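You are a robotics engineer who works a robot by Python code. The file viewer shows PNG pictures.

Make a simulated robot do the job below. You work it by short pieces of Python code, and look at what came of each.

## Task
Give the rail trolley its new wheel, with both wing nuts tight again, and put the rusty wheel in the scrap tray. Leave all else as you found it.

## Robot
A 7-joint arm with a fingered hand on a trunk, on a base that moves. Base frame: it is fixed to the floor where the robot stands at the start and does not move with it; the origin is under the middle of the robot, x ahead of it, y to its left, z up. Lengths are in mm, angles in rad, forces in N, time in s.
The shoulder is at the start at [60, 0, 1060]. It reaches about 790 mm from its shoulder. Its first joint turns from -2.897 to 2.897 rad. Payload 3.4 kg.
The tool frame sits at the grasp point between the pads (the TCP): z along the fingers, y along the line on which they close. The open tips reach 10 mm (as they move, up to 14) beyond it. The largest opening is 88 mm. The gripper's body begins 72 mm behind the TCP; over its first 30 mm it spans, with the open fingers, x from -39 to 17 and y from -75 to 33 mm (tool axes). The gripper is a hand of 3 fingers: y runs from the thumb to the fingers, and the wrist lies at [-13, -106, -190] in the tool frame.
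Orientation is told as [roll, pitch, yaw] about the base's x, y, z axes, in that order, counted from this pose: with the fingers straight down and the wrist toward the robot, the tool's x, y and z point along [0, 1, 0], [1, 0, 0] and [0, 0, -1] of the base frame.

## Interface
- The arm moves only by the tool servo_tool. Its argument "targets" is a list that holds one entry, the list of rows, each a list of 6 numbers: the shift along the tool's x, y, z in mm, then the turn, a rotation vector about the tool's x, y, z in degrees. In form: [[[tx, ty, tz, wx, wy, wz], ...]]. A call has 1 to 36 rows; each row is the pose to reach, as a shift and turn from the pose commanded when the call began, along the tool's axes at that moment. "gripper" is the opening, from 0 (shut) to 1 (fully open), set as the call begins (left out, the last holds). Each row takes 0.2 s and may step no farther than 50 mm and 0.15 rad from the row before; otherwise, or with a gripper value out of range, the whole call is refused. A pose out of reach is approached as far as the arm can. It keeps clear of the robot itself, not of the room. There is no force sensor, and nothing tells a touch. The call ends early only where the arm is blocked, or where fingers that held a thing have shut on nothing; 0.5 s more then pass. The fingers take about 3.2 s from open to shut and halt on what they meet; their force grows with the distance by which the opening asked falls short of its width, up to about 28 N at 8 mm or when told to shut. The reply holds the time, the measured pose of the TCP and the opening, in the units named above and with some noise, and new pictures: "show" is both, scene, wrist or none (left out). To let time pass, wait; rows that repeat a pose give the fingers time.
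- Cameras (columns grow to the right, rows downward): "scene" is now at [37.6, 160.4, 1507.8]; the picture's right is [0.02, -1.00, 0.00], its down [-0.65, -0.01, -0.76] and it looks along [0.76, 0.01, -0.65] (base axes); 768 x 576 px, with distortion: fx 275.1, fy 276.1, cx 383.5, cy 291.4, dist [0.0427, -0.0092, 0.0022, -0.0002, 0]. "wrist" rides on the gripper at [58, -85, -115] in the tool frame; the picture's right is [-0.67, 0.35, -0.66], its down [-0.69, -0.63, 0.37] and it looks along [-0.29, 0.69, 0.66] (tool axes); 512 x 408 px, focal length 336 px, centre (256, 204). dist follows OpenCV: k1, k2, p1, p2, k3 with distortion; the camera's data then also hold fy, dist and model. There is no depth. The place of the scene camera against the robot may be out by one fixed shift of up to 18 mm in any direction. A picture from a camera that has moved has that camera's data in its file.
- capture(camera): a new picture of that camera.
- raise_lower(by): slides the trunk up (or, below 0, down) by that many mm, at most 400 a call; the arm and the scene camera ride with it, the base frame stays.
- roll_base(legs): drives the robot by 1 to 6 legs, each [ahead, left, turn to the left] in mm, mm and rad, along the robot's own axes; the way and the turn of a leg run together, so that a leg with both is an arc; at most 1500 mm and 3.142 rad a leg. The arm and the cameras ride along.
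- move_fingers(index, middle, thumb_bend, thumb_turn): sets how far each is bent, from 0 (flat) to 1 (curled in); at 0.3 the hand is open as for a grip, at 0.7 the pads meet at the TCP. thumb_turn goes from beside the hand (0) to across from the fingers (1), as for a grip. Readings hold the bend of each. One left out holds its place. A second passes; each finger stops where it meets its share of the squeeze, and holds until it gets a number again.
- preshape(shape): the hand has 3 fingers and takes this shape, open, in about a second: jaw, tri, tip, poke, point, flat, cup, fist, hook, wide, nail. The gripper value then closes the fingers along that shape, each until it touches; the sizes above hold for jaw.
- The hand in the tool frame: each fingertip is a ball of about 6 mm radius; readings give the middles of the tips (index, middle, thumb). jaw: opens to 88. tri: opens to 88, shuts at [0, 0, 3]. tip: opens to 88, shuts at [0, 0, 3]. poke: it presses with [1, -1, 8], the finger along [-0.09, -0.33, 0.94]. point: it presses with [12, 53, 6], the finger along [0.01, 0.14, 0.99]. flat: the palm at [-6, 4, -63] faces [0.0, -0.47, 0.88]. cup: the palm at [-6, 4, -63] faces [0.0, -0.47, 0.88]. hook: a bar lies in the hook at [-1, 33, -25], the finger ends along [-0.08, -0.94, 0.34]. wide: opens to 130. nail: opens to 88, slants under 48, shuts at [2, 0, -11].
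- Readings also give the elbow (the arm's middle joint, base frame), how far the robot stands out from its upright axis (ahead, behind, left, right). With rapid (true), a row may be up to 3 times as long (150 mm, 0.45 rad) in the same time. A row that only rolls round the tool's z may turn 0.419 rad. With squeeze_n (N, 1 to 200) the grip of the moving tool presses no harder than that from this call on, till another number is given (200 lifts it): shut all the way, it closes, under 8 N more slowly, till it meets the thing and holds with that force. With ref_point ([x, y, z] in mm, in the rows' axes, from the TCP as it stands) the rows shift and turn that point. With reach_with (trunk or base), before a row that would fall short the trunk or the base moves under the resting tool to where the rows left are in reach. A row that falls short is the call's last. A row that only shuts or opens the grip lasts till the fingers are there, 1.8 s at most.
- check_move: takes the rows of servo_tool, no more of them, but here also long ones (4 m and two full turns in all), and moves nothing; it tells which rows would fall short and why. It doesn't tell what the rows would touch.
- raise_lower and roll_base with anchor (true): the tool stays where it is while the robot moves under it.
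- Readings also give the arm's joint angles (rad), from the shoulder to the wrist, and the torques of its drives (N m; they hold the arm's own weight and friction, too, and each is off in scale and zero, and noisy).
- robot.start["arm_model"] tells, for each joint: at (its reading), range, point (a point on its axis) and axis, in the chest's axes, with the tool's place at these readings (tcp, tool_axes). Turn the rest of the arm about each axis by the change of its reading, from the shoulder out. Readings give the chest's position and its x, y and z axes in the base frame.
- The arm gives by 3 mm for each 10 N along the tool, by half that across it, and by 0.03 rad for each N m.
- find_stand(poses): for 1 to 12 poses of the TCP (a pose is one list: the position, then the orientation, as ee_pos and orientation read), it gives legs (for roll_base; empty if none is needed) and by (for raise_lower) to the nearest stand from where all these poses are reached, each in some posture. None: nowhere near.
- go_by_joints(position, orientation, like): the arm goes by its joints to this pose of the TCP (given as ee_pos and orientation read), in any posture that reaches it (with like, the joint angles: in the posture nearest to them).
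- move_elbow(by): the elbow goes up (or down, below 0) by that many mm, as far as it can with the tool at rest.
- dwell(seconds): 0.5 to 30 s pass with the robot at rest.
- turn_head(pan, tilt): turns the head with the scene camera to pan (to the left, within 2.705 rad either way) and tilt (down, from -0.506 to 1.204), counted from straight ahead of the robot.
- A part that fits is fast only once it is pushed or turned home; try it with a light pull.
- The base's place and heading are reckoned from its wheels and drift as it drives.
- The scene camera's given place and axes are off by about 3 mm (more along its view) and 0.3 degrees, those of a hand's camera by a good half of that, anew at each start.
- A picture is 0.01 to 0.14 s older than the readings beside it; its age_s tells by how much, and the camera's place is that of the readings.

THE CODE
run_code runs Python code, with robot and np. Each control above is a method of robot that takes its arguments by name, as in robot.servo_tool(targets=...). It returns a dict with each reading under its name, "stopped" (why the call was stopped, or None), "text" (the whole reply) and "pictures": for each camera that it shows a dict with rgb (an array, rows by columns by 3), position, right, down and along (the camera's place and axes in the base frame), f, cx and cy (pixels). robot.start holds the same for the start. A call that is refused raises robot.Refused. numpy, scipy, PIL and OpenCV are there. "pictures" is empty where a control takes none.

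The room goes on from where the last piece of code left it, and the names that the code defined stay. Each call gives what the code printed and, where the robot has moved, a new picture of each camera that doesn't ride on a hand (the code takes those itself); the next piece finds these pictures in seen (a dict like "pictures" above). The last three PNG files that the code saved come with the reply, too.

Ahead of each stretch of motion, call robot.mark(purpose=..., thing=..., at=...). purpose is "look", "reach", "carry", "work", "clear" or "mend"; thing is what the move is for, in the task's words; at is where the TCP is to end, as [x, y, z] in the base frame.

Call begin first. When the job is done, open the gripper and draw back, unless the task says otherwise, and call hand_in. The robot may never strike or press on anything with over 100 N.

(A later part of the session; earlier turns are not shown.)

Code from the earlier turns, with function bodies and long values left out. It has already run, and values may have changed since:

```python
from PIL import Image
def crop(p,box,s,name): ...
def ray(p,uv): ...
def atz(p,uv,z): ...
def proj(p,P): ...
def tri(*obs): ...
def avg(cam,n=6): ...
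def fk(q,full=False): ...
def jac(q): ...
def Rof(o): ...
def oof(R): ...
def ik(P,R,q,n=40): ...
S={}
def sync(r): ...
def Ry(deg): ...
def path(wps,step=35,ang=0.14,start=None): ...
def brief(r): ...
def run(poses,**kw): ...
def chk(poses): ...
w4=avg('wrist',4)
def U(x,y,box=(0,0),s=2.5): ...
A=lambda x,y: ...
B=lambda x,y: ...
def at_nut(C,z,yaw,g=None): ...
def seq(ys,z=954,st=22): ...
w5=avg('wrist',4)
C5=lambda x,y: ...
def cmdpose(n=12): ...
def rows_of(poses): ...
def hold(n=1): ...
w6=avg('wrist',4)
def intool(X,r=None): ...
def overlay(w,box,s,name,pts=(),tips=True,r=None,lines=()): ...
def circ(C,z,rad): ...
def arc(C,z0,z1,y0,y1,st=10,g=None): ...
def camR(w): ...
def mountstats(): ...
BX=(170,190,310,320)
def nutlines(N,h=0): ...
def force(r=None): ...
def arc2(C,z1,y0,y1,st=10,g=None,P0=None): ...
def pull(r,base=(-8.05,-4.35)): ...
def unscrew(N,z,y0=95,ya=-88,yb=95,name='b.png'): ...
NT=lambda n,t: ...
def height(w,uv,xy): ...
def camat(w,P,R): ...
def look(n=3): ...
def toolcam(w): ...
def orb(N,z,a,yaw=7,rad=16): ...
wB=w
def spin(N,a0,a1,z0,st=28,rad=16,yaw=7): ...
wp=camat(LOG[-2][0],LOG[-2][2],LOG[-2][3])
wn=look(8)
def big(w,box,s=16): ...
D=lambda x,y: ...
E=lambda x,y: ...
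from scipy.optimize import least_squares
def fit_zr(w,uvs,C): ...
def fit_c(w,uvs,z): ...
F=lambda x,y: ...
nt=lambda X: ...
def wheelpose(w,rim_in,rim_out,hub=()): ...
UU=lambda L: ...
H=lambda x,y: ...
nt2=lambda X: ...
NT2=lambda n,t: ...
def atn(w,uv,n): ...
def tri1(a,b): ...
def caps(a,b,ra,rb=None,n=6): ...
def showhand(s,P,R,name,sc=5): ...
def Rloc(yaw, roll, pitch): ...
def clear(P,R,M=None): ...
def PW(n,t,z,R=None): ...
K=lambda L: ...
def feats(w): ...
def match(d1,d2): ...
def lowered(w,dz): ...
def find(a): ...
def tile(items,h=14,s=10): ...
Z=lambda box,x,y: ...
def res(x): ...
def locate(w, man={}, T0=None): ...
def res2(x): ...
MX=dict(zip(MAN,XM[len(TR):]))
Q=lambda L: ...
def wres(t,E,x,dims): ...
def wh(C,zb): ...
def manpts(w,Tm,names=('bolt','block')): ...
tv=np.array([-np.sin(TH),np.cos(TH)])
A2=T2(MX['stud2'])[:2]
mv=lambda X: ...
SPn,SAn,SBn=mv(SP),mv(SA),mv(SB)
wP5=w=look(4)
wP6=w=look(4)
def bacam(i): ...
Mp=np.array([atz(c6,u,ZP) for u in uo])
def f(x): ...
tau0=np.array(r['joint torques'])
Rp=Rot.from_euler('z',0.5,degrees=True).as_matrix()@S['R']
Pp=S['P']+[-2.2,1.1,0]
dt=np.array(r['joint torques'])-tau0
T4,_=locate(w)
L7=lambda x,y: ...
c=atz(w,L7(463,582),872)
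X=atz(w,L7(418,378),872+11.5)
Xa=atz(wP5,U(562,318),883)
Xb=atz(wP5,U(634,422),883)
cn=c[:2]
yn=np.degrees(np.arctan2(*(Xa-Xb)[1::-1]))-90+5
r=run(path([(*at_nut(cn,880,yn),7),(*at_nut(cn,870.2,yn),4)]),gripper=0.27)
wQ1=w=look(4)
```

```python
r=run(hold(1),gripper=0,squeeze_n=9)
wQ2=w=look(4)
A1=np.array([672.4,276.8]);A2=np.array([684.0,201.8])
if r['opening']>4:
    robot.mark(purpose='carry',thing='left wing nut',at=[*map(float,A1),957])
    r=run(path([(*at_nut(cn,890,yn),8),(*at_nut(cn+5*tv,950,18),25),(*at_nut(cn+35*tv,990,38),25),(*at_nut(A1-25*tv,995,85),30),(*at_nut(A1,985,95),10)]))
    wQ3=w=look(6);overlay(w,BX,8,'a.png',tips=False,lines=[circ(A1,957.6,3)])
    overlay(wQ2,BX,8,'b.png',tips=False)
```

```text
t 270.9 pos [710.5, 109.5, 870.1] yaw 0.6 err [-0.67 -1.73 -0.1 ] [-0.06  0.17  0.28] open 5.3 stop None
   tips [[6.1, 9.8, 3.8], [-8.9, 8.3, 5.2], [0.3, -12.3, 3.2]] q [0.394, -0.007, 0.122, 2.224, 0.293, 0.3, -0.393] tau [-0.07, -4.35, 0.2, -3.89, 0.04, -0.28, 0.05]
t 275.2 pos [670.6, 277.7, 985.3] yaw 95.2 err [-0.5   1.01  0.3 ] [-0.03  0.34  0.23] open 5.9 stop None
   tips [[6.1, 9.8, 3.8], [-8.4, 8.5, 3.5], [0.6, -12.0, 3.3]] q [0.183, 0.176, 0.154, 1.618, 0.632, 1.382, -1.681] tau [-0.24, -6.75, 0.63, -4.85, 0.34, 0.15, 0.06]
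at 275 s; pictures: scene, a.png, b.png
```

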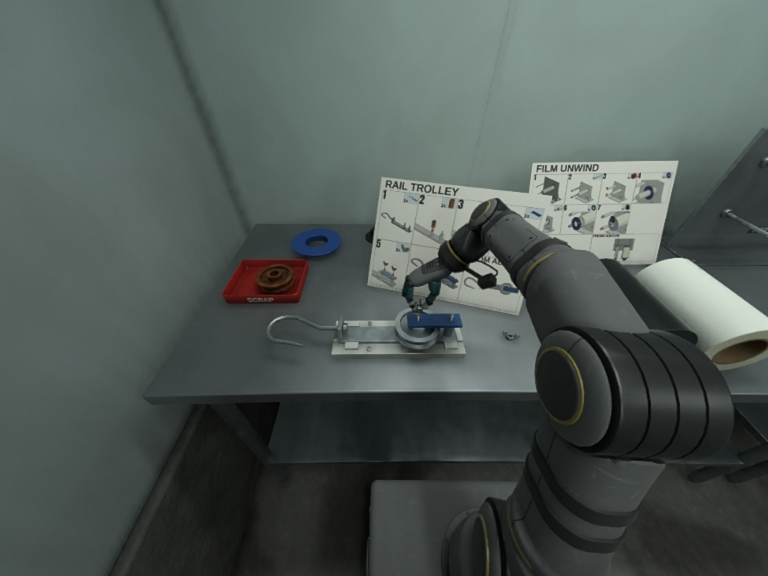

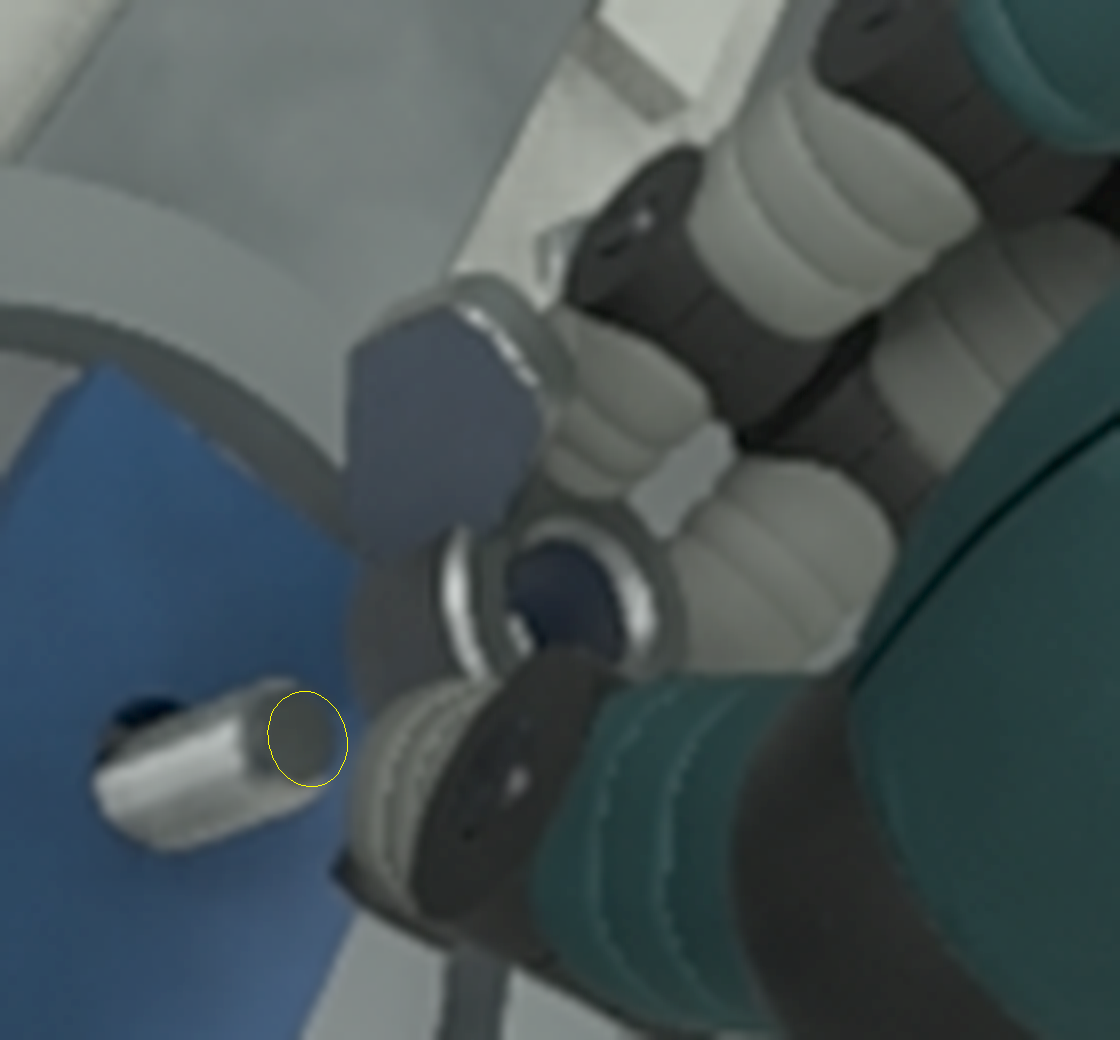

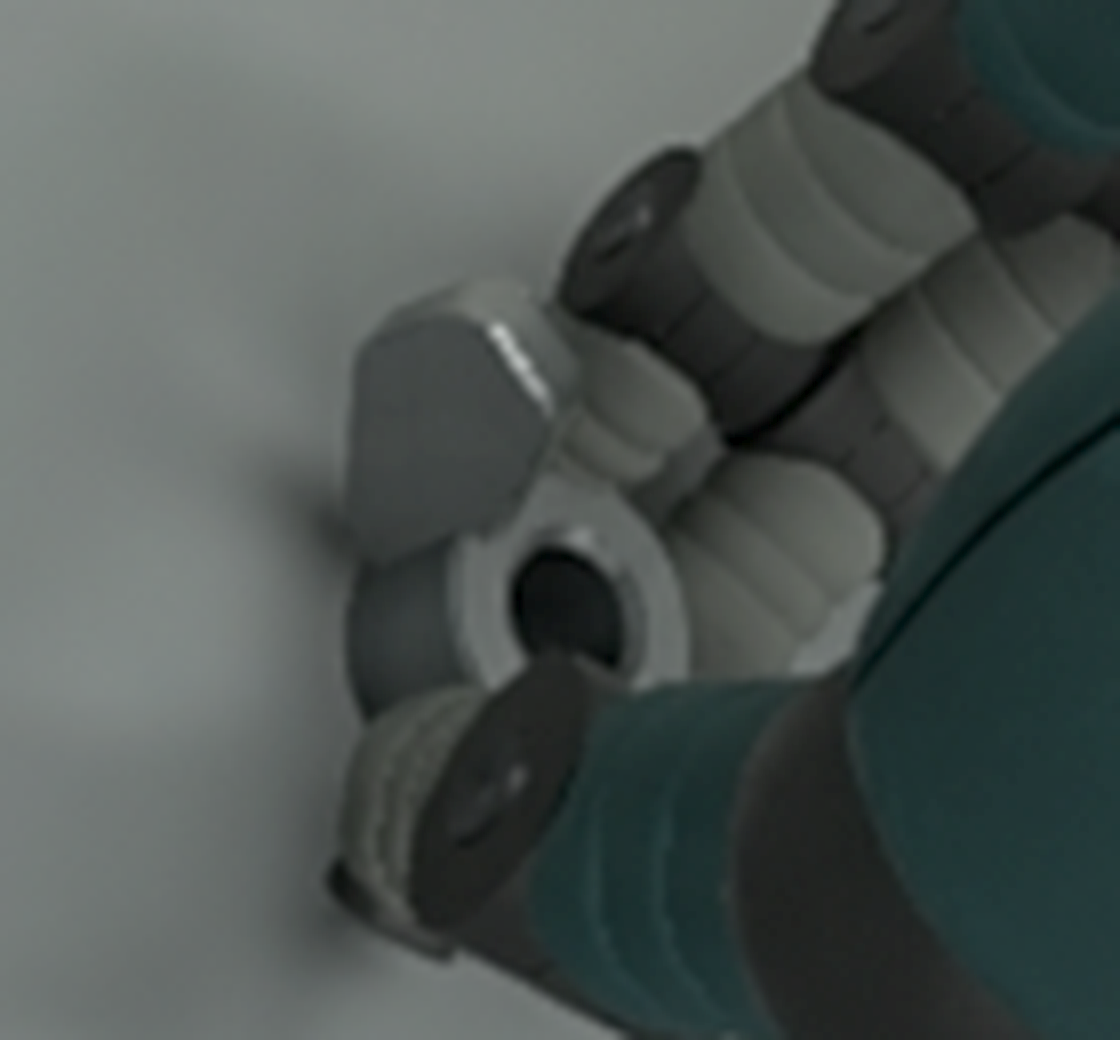

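```python
P8=lambda x,y:U(x,y,BX,8)
gn=atz(toolcam(w),P8(574,604),-1.3);st=atz(w,P8(298,733),957.6);print(gn,st)
gn[2]=0;A1y=st[:2]
tau0=np.array(r['joint torques'])
r=run(path([(*at_nut(A1y,971,95,gn),5),(*at_nut(A1y,961,95,gn),2)]))
print(np.array(r['joint torques'])-tau0)
w=look(4);overlay(w,BX,8,'a.png',tips=False,lines=[circ(A1y,957.6,3)])
```

```text
[ 0.51  0.41 -1.3 ] [671.67 276.56 957.6 ]
t 277.1 pos [671.7, 276.2, 961.5] yaw 95.2 err [-0.51 -0.    0.5 ] [-0.03  0.34  0.23] open 5.7 stop None
   tips [[6.1, 9.8, 3.8], [-8.4, 8.5, 3.5], [0.6, -12.0, 3.3]] q [0.185, 0.194, 0.154, 1.676, 0.639, 1.325, -1.73] tau [0.43, -6.82, 0.12, -4.18, 0.3, 0.0, -0.01]
[ 0.67 -0.07 -0.51  0.67 -0.04 -0.15 -0.07]
at 277 s; pictures: scene, a.png
```

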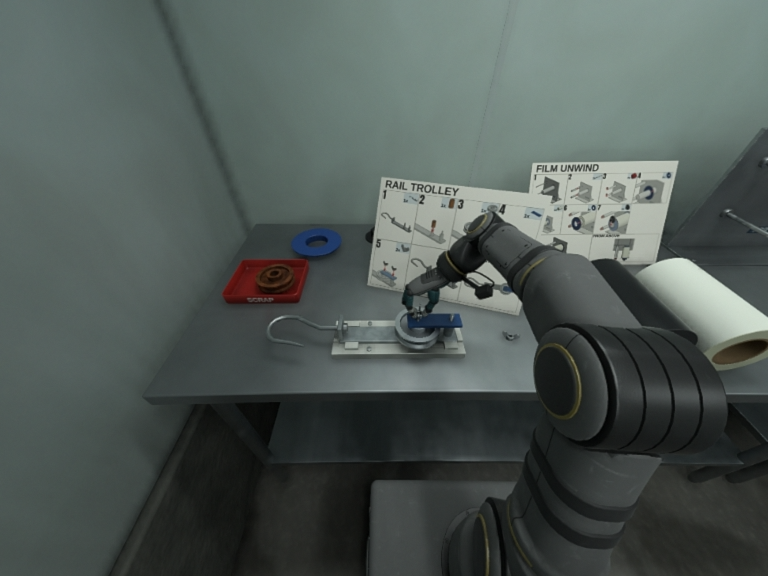

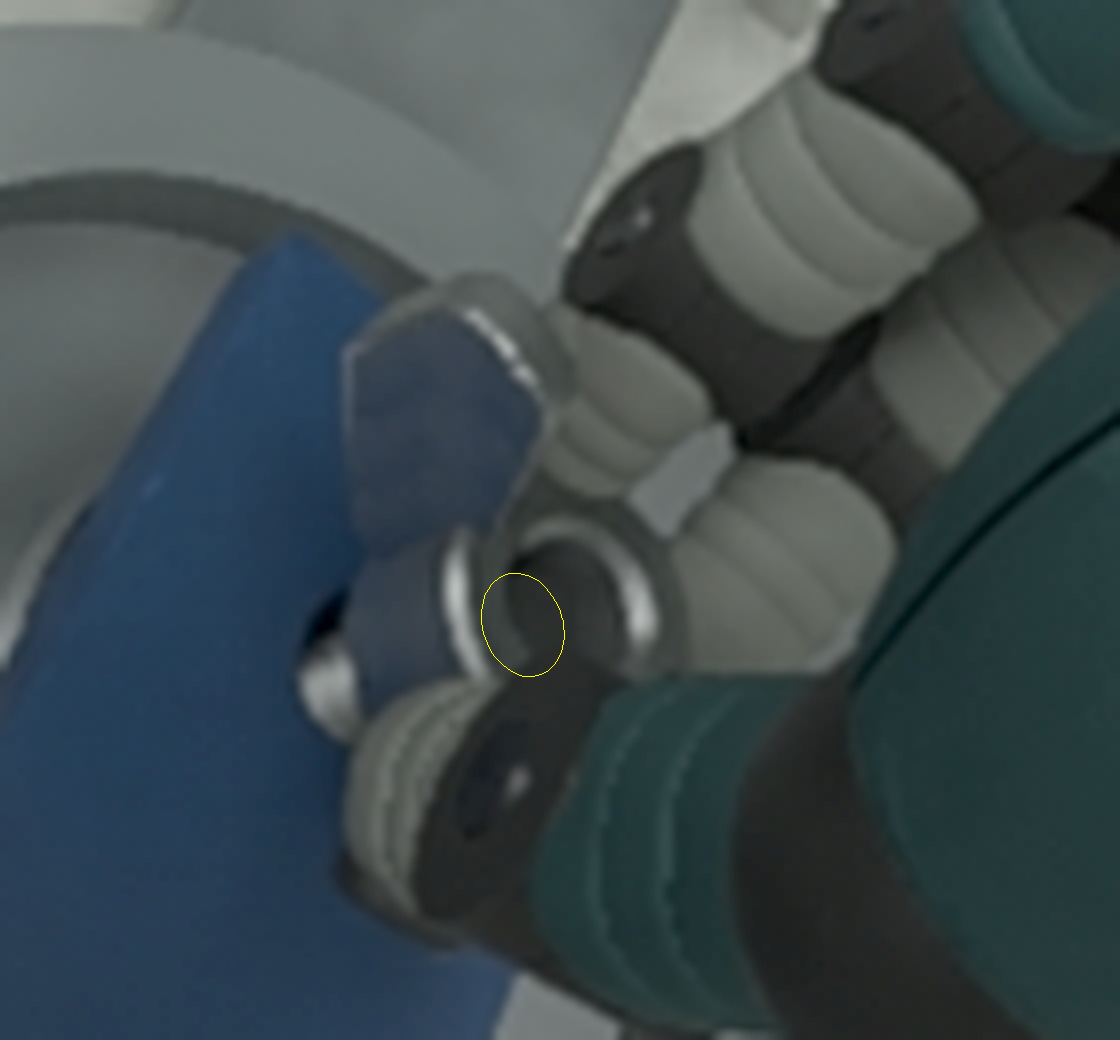

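```python
tau1=np.array(r['joint torques'])
robot.mark(purpose='work',thing='left wing nut',at=[*map(float,A1),953])
r=run(path([(*at_nut(A1y,955.2,95,gn),2)]))
print(np.array(r['joint torques'])-tau1)
w=look(4);overlay(w,BX,8,'a.png',tips=False)
r=run(arc2(A1,954.8,95,-88,10,gn))
w=look(4);overlay(w,BX,8,'b.png',tips=False)
```

```text
t 278.0 pos [671.4, 277.1, 956.7] yaw 95.2 err [-0.81  0.9   1.5 ] [-0.03  0.34  0.23] open 6.9 stop None
   tips [[6.1, 9.8, 3.8], [-8.4, 8.5, 3.5], [0.6, -12.0, 3.3]] q [0.185, 0.199, 0.154, 1.686, 0.642, 1.311, -1.738] tau [0.51, -5.81, -0.18, -3.23, -0.06, 0.0, -0.04]
[ 0.08  1.01 -0.3   0.95 -0.36  0.   -0.03]
t 282.5 pos [672.7, 277.1, 955.2] yaw -87.9 err [ 0.82 -0.09  0.4 ] [-0.23  0.11  0.11] open 5.1 stop None
   tips [[5.1, 9.1, 3.6], [-9.2, 8.9, 4.3], [0.6, -12.0, 3.3]] q [1.812, -0.665, 1.887, 1.492, -0.005, 1.567, 1.778] tau [-0.68, 7.1, -1.75, -2.73, 0.4, 0.43, -0.02]
at 282 s; pictures: scene, a.png, b.png
```

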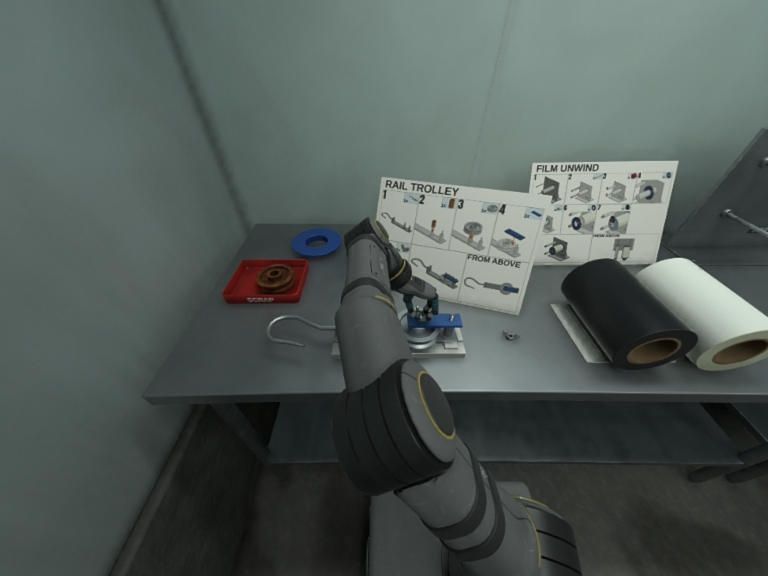

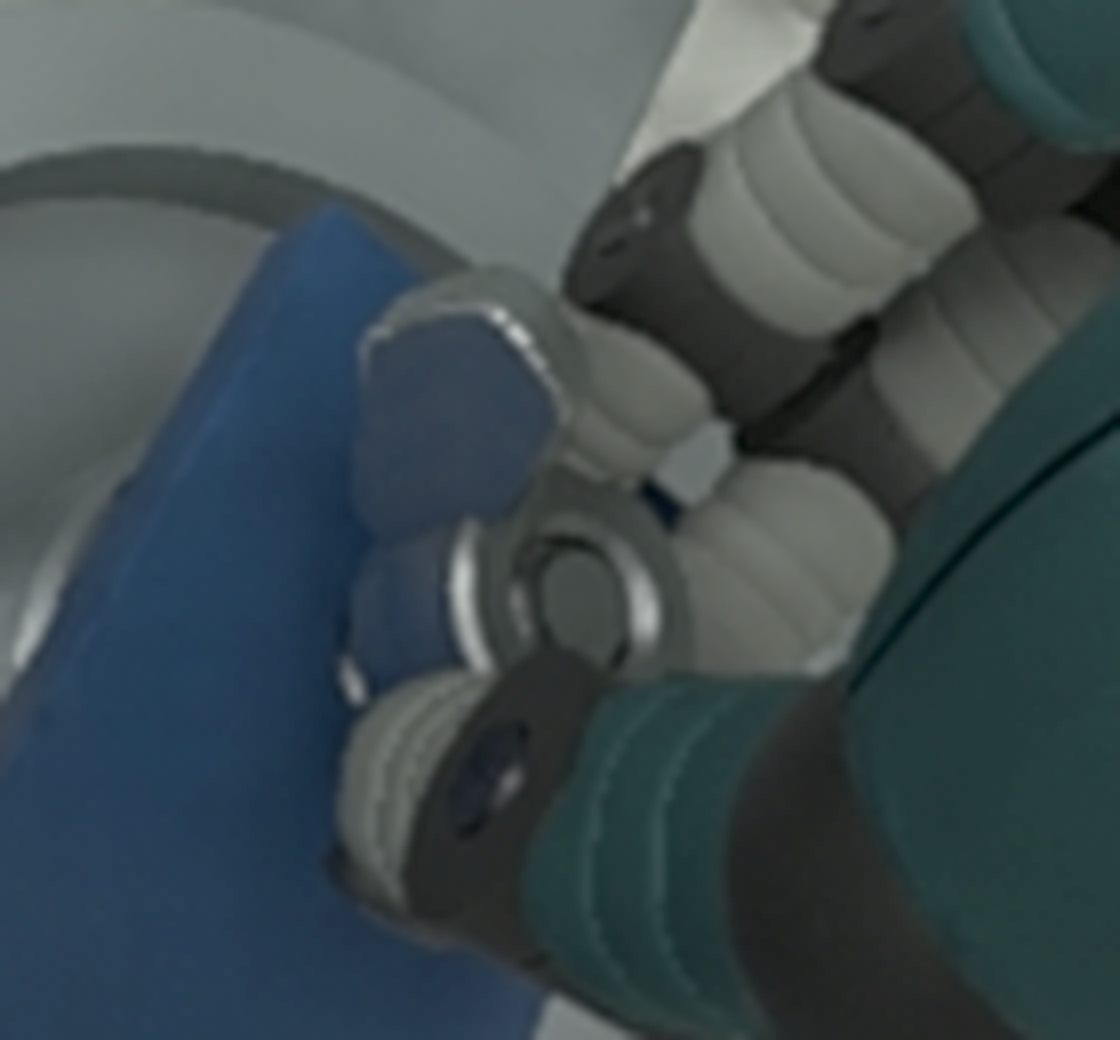

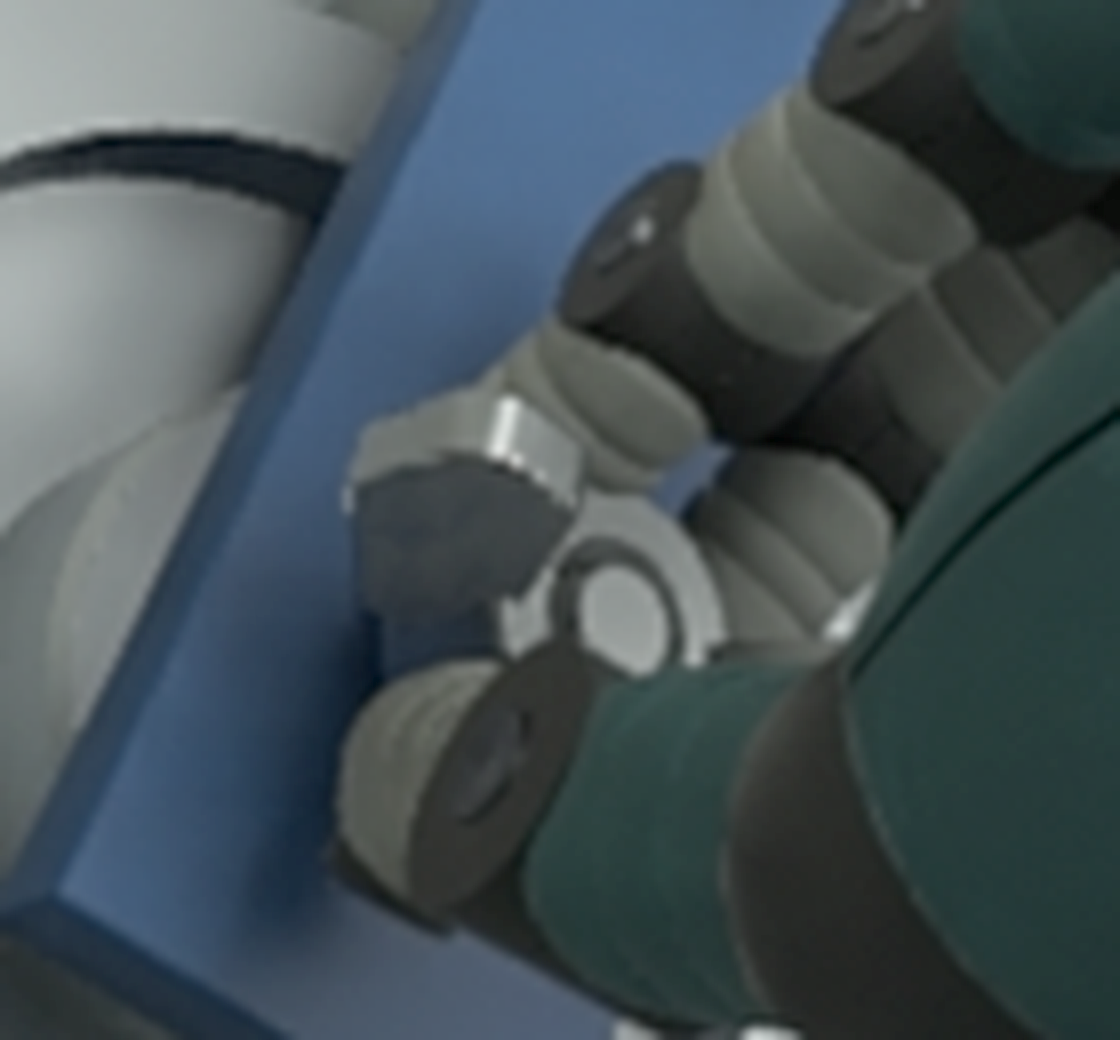

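```python
r=run(hold(1)+path([(*at_nut(A1,985,-80),10)]),gripper=0.33)
w=look(6);overlay(w,(140,220,280,350),8,'a.png',tips=False,lines=[circ(A1,957.6,3)]);wS0=w
r=robot.preshape(shape='poke');S['r']=r;brief(r)
w=look(6);overlay(w,(140,220,280,350),8,'b.png',tips=False,lines=[circ(A1,957.6,3)])
```

```text
t 285.2 pos [675.2, 279.0, 984.2] yaw -80.1 err [ 1.52  1.97 -0.8 ] [ 0.05  0.07 -0.1 ] open 28.8 stop None
   tips [[5.2, 20.8, 3.1], [-9.5, 21.8, 2.5], [-0.2, -21.6, 2.8]] q [1.754, -0.597, 1.847, 1.48, -0.07, 1.548, 1.669] tau [0.47, 6.95, -3.12, -3.95, -0.4, 0.06, 0.0]
t 286.8 pos [675.2, 279.0, 984.1] yaw -80.1 err [ 1.52  1.97 -0.9 ] [ 0.05  0.07 -0.1 ] open 0.0 stop None
   tips [[0.9, 5.3, 4.3], [-7.3, -2.9, -38.1], [9.4, 1.9, -29.9]] q [1.754, -0.597, 1.847, 1.48, -0.07, 1.55, 1.669] tau [0.03, 7.55, -3.33, -3.71, -0.4, 0.03, 0.0]
at 287 s; pictures: scene, a.png, b.png
```

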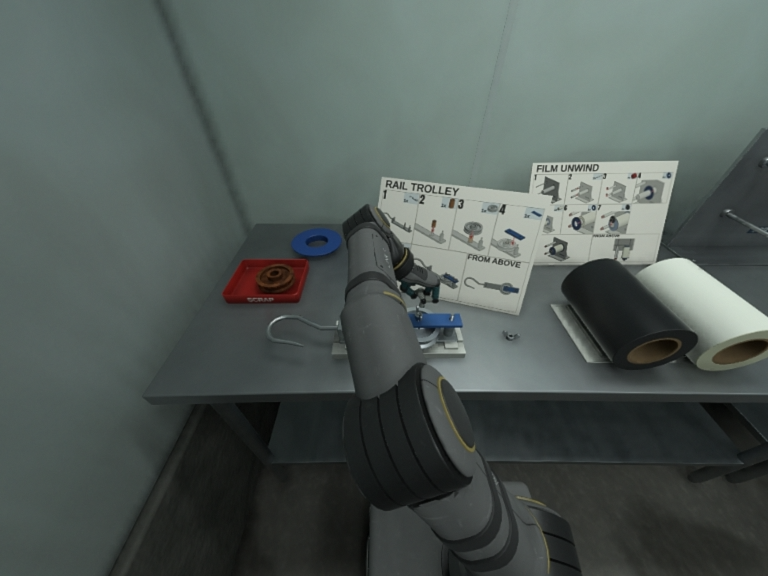

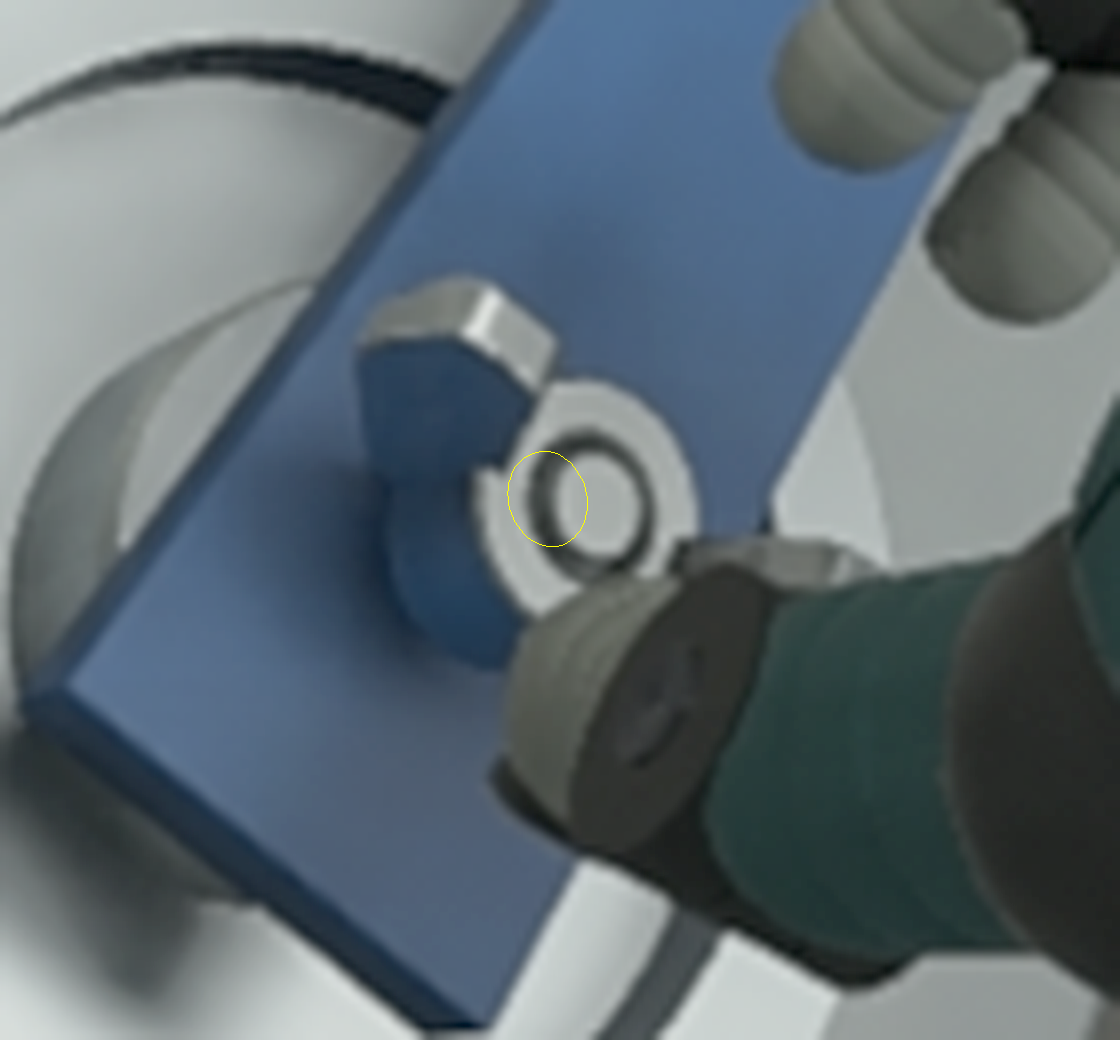

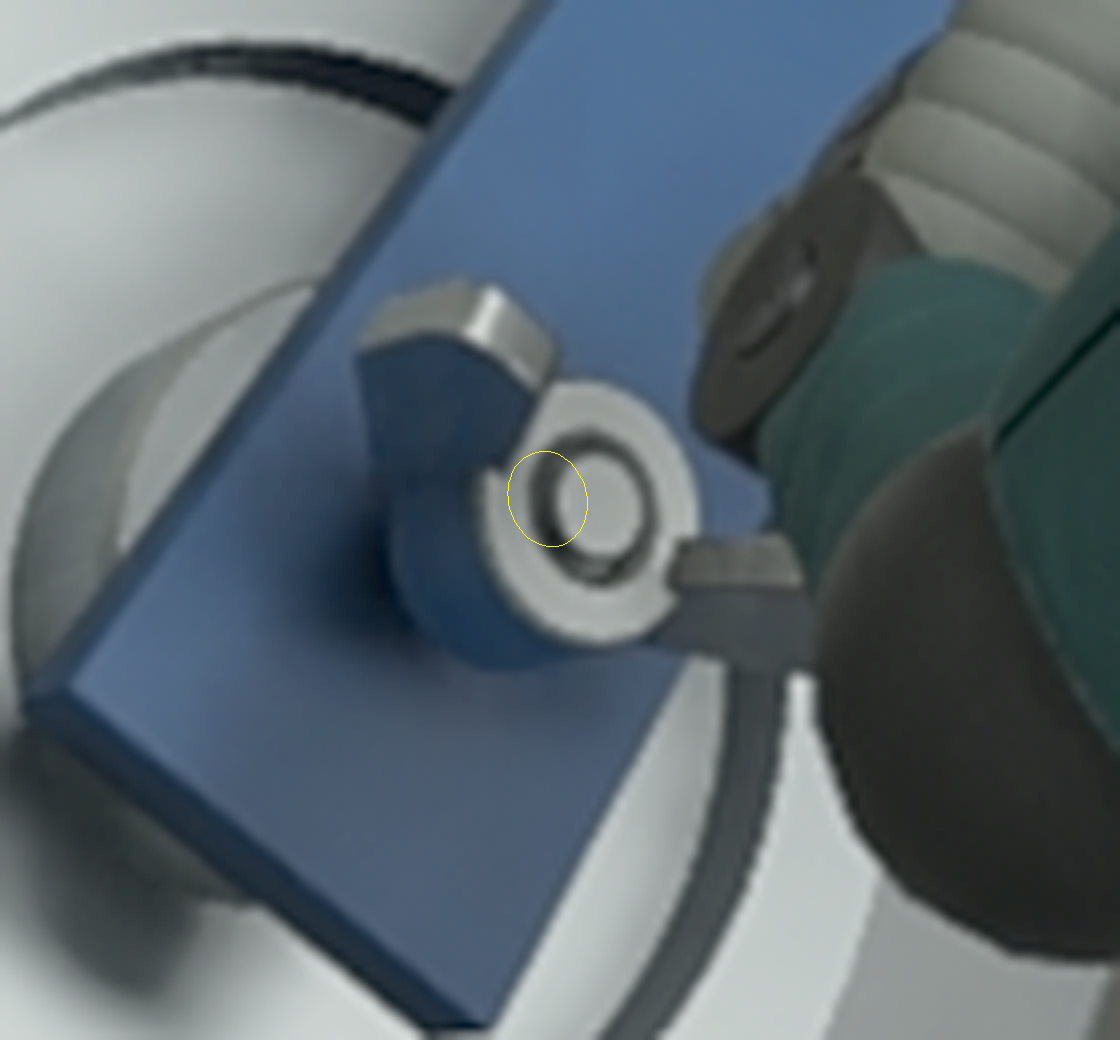

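```python
print(cmdpose(16)[0],S['P'])
c=atz(w,E(601,506),958.4);X=atz(w,E(510,335),958.4+10.5);wa=np.degrees(np.arctan2(*(X-c)[1::-1]));print(c,A1,wa,np.linalg.norm((X-c)[:2]))
Cs=c[:2]*.8+A1*.2;GP=np.array([1.5,0.5,0])
a0=wa+60
r=run(path([(*orb(Cs,975,a0,-80,17),9),(*orb(Cs,958.5,a0,-80,17),6)]))
print(r['bend'])
if abs(r['fingertips'][0][1]-1)<5.5:
    r=run(spin(Cs,a0,a0-390,958.5,22,17,-80))
w=look(6);overlay(w,(150,180,310,330),7,'b.png',tips=False,lines=[circ(Cs,957.6,3)],pts=[S['P']+S['R']@[1.5,1,3]])
```

```text
[673.42 277.38 985.01] [673.68 277.03 985.  ]
[669.58 274.66 958.4 ] [672.4 276.8] 16.750931587698208 15.20618581051401
t 289.0 pos [672.3, 290.9, 957.9] yaw -80.1 err [-0.18 -0.96 -0.6 ] [ 0.05  0.07 -0.1 ] open 0.0 stop None
   tips [[2.8, 1.1, 2.4], [-7.0, -2.7, -39.2], [5.0, -1.6, -33.8]] q [1.745, -0.644, 1.871, 1.513, -0.026, 1.51, 1.705] tau [-0.33, 8.09, -3.76, -3.39, -0.49, -0.07, 0.01]
[0.71, 0.93, 1.0, 1.0]
t 293.3 pos [678.2, 288.7, 956.9] yaw -80.0 err [-2.03  1.   -0.25] [ 0.07 -0.05  0.02] open 0.0 stop None
   tips [[1.9, -4.3, 1.1], [-7.0, -2.7, -39.2], [4.8, -2.9, -34.0]] q [1.773, -0.654, 1.878, 1.497, -0.021, 1.504, 1.689] tau [1.07, 7.32, -3.93, -2.57, -0.64, -0.38, 0.09]
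at 293 s; pictures: scene, b.png
```

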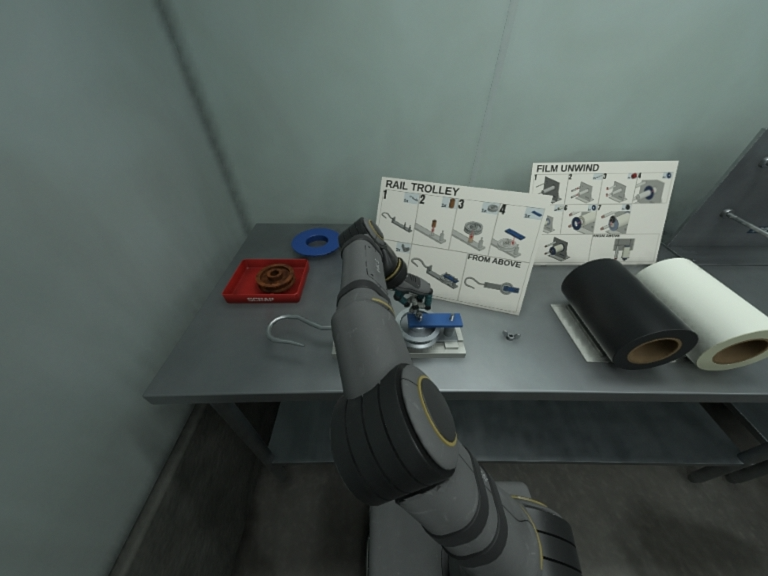

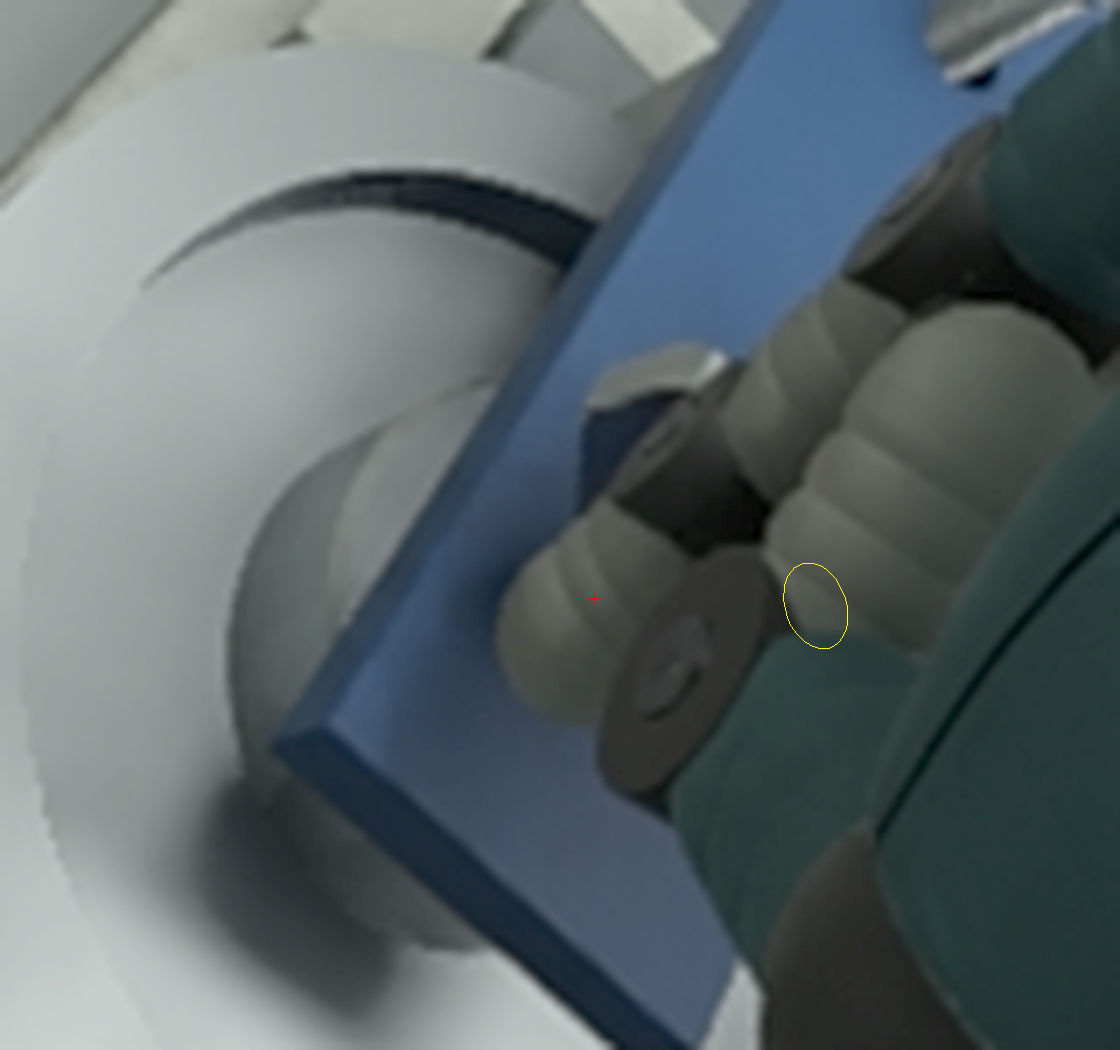

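```python
M7=lambda x,y:U(x,y,(150,180),7)
k0=atz(wS0,E(66,686),942.3);k1=atz(w,M7(328,727),941.6);print(k1-k0,c[:2]+(k1-k0)[:2])
Cs=(c[:2]+(k1-k0)[:2])*.5+np.array([671.6,276.2])*.5;print(Cs)
a1=a0-390
r=run(spin(Cs,a1,-835,S['P'][2],22,17,-80))
w=look(6);overlay(w,(150,180,310,330),7,'b.png',tips=False,lines=[circ(Cs,957.6,3)],pts=[S['P']+S['R']@[1.5,1,3]])
u=proj(w,np.r_[Cs,956])[0].astype(int);Image.fromarray(big(w,(u[0]-30,u[1]-30,u[0]+30,u[1]+30),16)).save('a.png');print(u-30)
```

```text
[ 3.03 -0.36 -0.7 ] [672.62 274.3 ]
[672.11 275.25]
t 298.8 pos [663.8, 260.2, 955.4] yaw -79.9 err [0.44 0.13 0.07] [-0.15  0.21  0.07] open 0.0 stop None
   tips [[0.9, 3.2, 2.7], [-7.0, -2.7, -39.2], [4.8, -2.9, -34.0]] q [1.66, -0.565, 1.794, 1.655, -0.093, 1.435, 1.702] tau [-0.71, 6.94, -2.97, -3.47, -0.23, 0.21, -0.02]
[179 244]
at 299 s; pictures: scene, b.png, a.png
```

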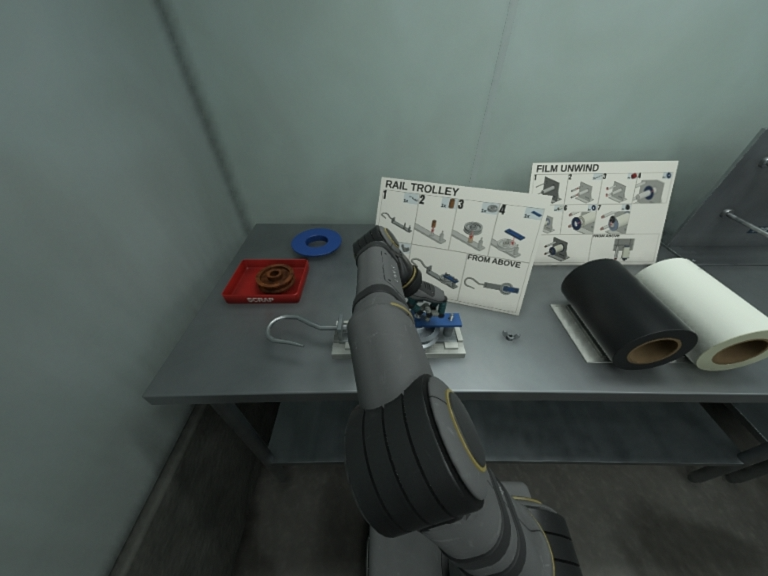

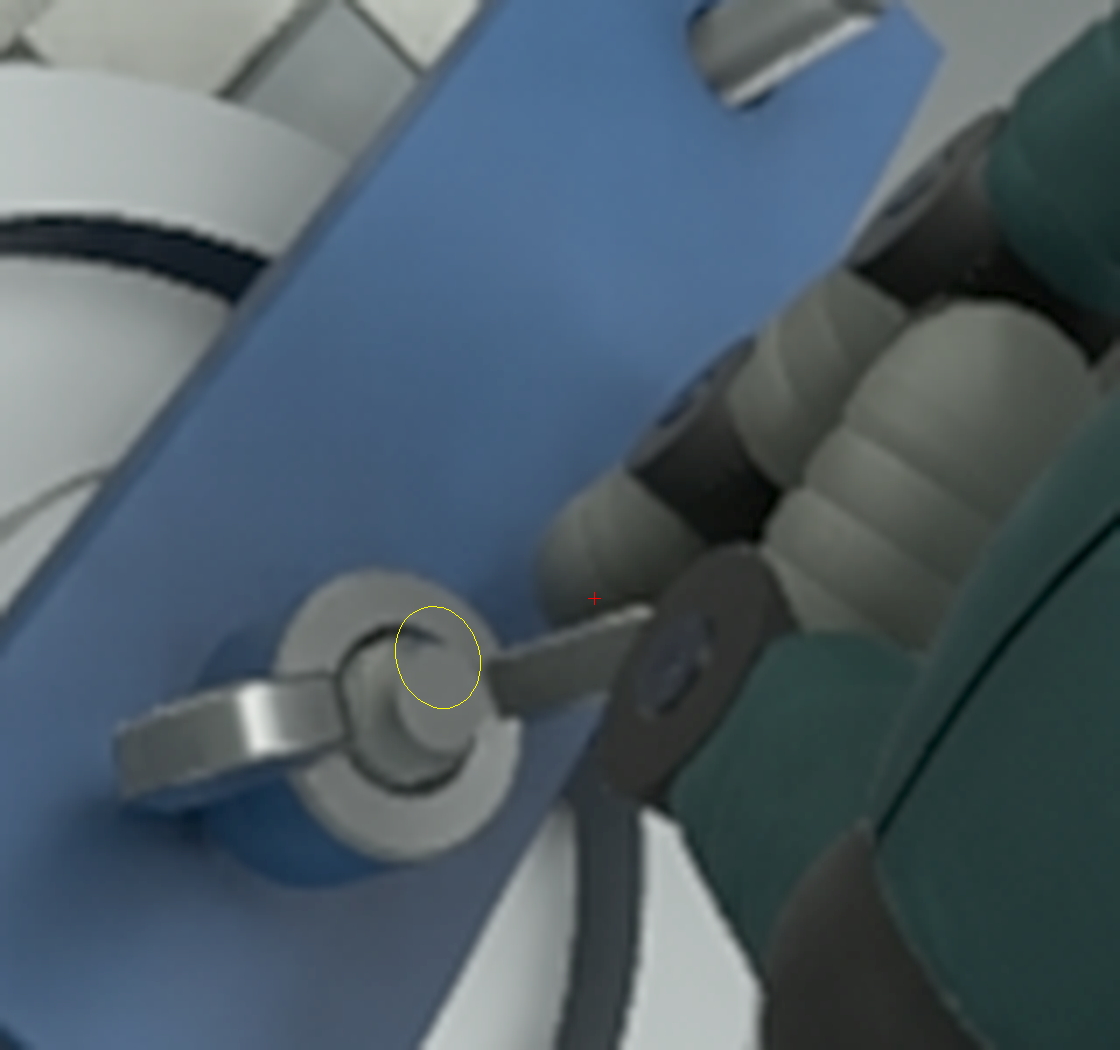

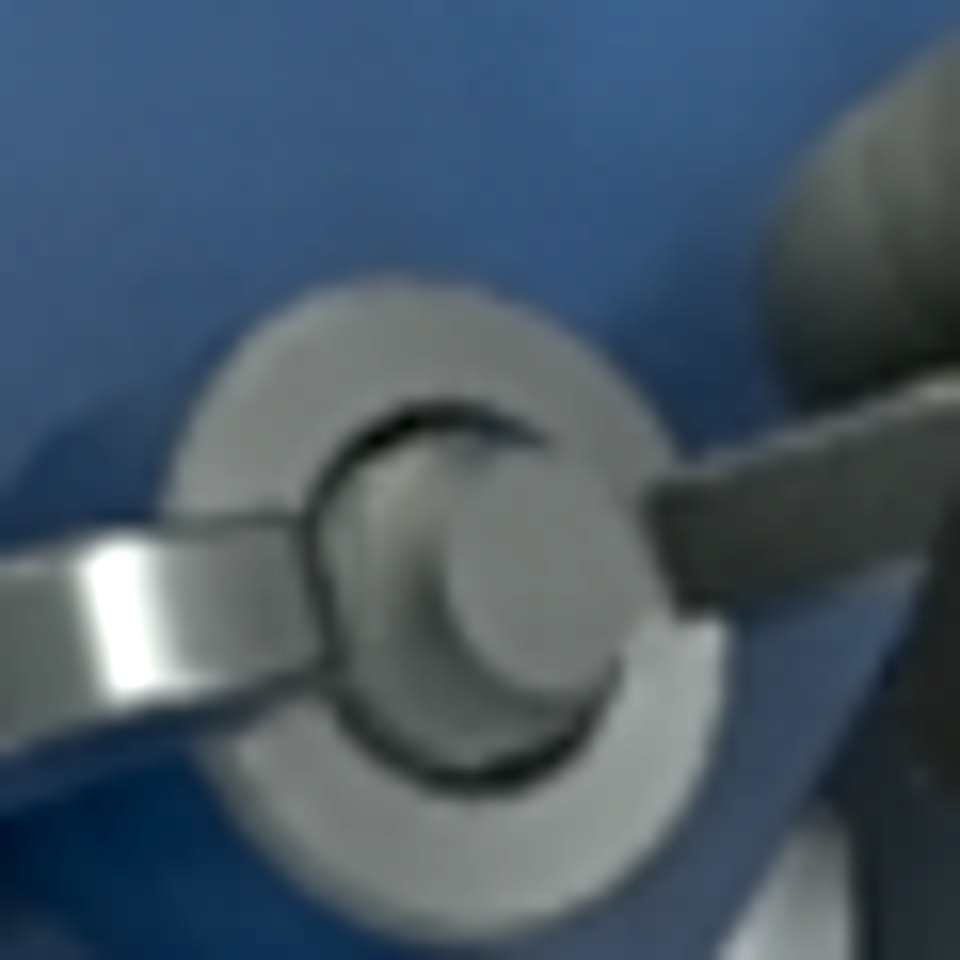

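```python
def protr(w,us,uh,z=957.6):
    X=atz(w,us,z);s=least_squares(lambda h:proj(w,X-[0,0,h[0]])[0]-uh,[3.]);return round(s.x[0],2),np.round(s.fun,2)
print('now',protr(w,U(546,572,(179,244),16),U(462,600,(179,244),16)))
print('h0.2',protr(wp,U(465,345,(180,235),16),U(368,388,(180,235),16)),'h1.35',protr(wn,U(1197-720,355,(180,235),16),U(1123-720,388,(180,235),16)))
print('tight',protr(w4,B(567,588),B(508,607),958.2),protr(w5,C5(466,515),C5(413,537),958.2),protr(wB,Z((198,231),1286,672),Z((198,231),1235,700)),protr(w6,U(265,345),U(248,357),958.2))
print('first stroke',protr(wS0,E(601,506),E(592,508)))
c=atz(w,U(546,572,(179,244),16),957.6);X=atz(w,M7(258,716),957.6+6.5);print(c,np.degrees(np.arctan2(*(X-c)[1::-1])))
```

```text
now (np.float64(3.76), array([0.09, 0.22]))
h0.2 (np.float64(4.73), array([0.06, 0.13])) h1.35 (np.float64(3.63), array([0.03, 0.07]))
tight (np.float64(5.72), array([0.12, 0.3 ])) (np.float64(5.0), array([-0.05, -0.14])) (np.float64(4.83), array([-0.08, -0.16])) (np.float64(4.97), array([2.13, 1.56]))
first stroke (np.float64(0.96), array([0.05, 0.14]))
[670.29 276.88 957.6 ] 56.555549787116384
at 299 s; pictures: none, as the robot has not moved
```

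```python
Cs=np.array([671.4,275.7])
ps=spin(Cs,-835,-1068,S['P'][2],22,17,-80)
ps+=path([(ps[-1][0]+[0,0,24],None,10),(*at_nut(A1,992,-62),15)],start=ps[-1])
ps+=arc(A1,992,992,-62,70,21)
robot.mark(purpose='work',thing='left wing nut',at=[*map(float,A1),952])
r=run(ps)
r=robot.preshape(shape='jaw');S['r']=r;brief(r)
w=look(6);overlay(w,(140,220,280,350),8,'a.png',tips=False,lines=[circ(A1,957.6,3)])
```

```text
t 304.4 pos [670.2, 277.0, 990.5] yaw 70.0 err [-0.98 -0.24 -1.5 ] [-0.21  0.26 -0.04] open 0.0 stop None
   tips [[1.8, 0.3, 2.5], [-7.0, -2.7, -39.2], [4.8, -2.9, -34.0]] q [0.152, -0.005, 0.119, 1.81, 0.644, 1.115, -1.337] tau [0.37, -5.14, 0.14, -4.79, 0.36, 0.0, 0.01]
t 305.3 pos [670.2, 276.8, 990.6] yaw 70.0 err [-0.98 -0.44 -1.4 ] [-0.21  0.26 -0.04] open 78.7 stop None
   tips [[3.5, 46.7, 3.1], [-8.5, 46.1, 3.5], [-0.4, -47.0, 2.2]] q [0.152, -0.005, 0.119, 1.808, 0.642, 1.117, -1.335] tau [0.08, -5.78, 0.07, -4.73, 0.38, -0.09, 0.03]
at 306 s; pictures: scene, a.png
```

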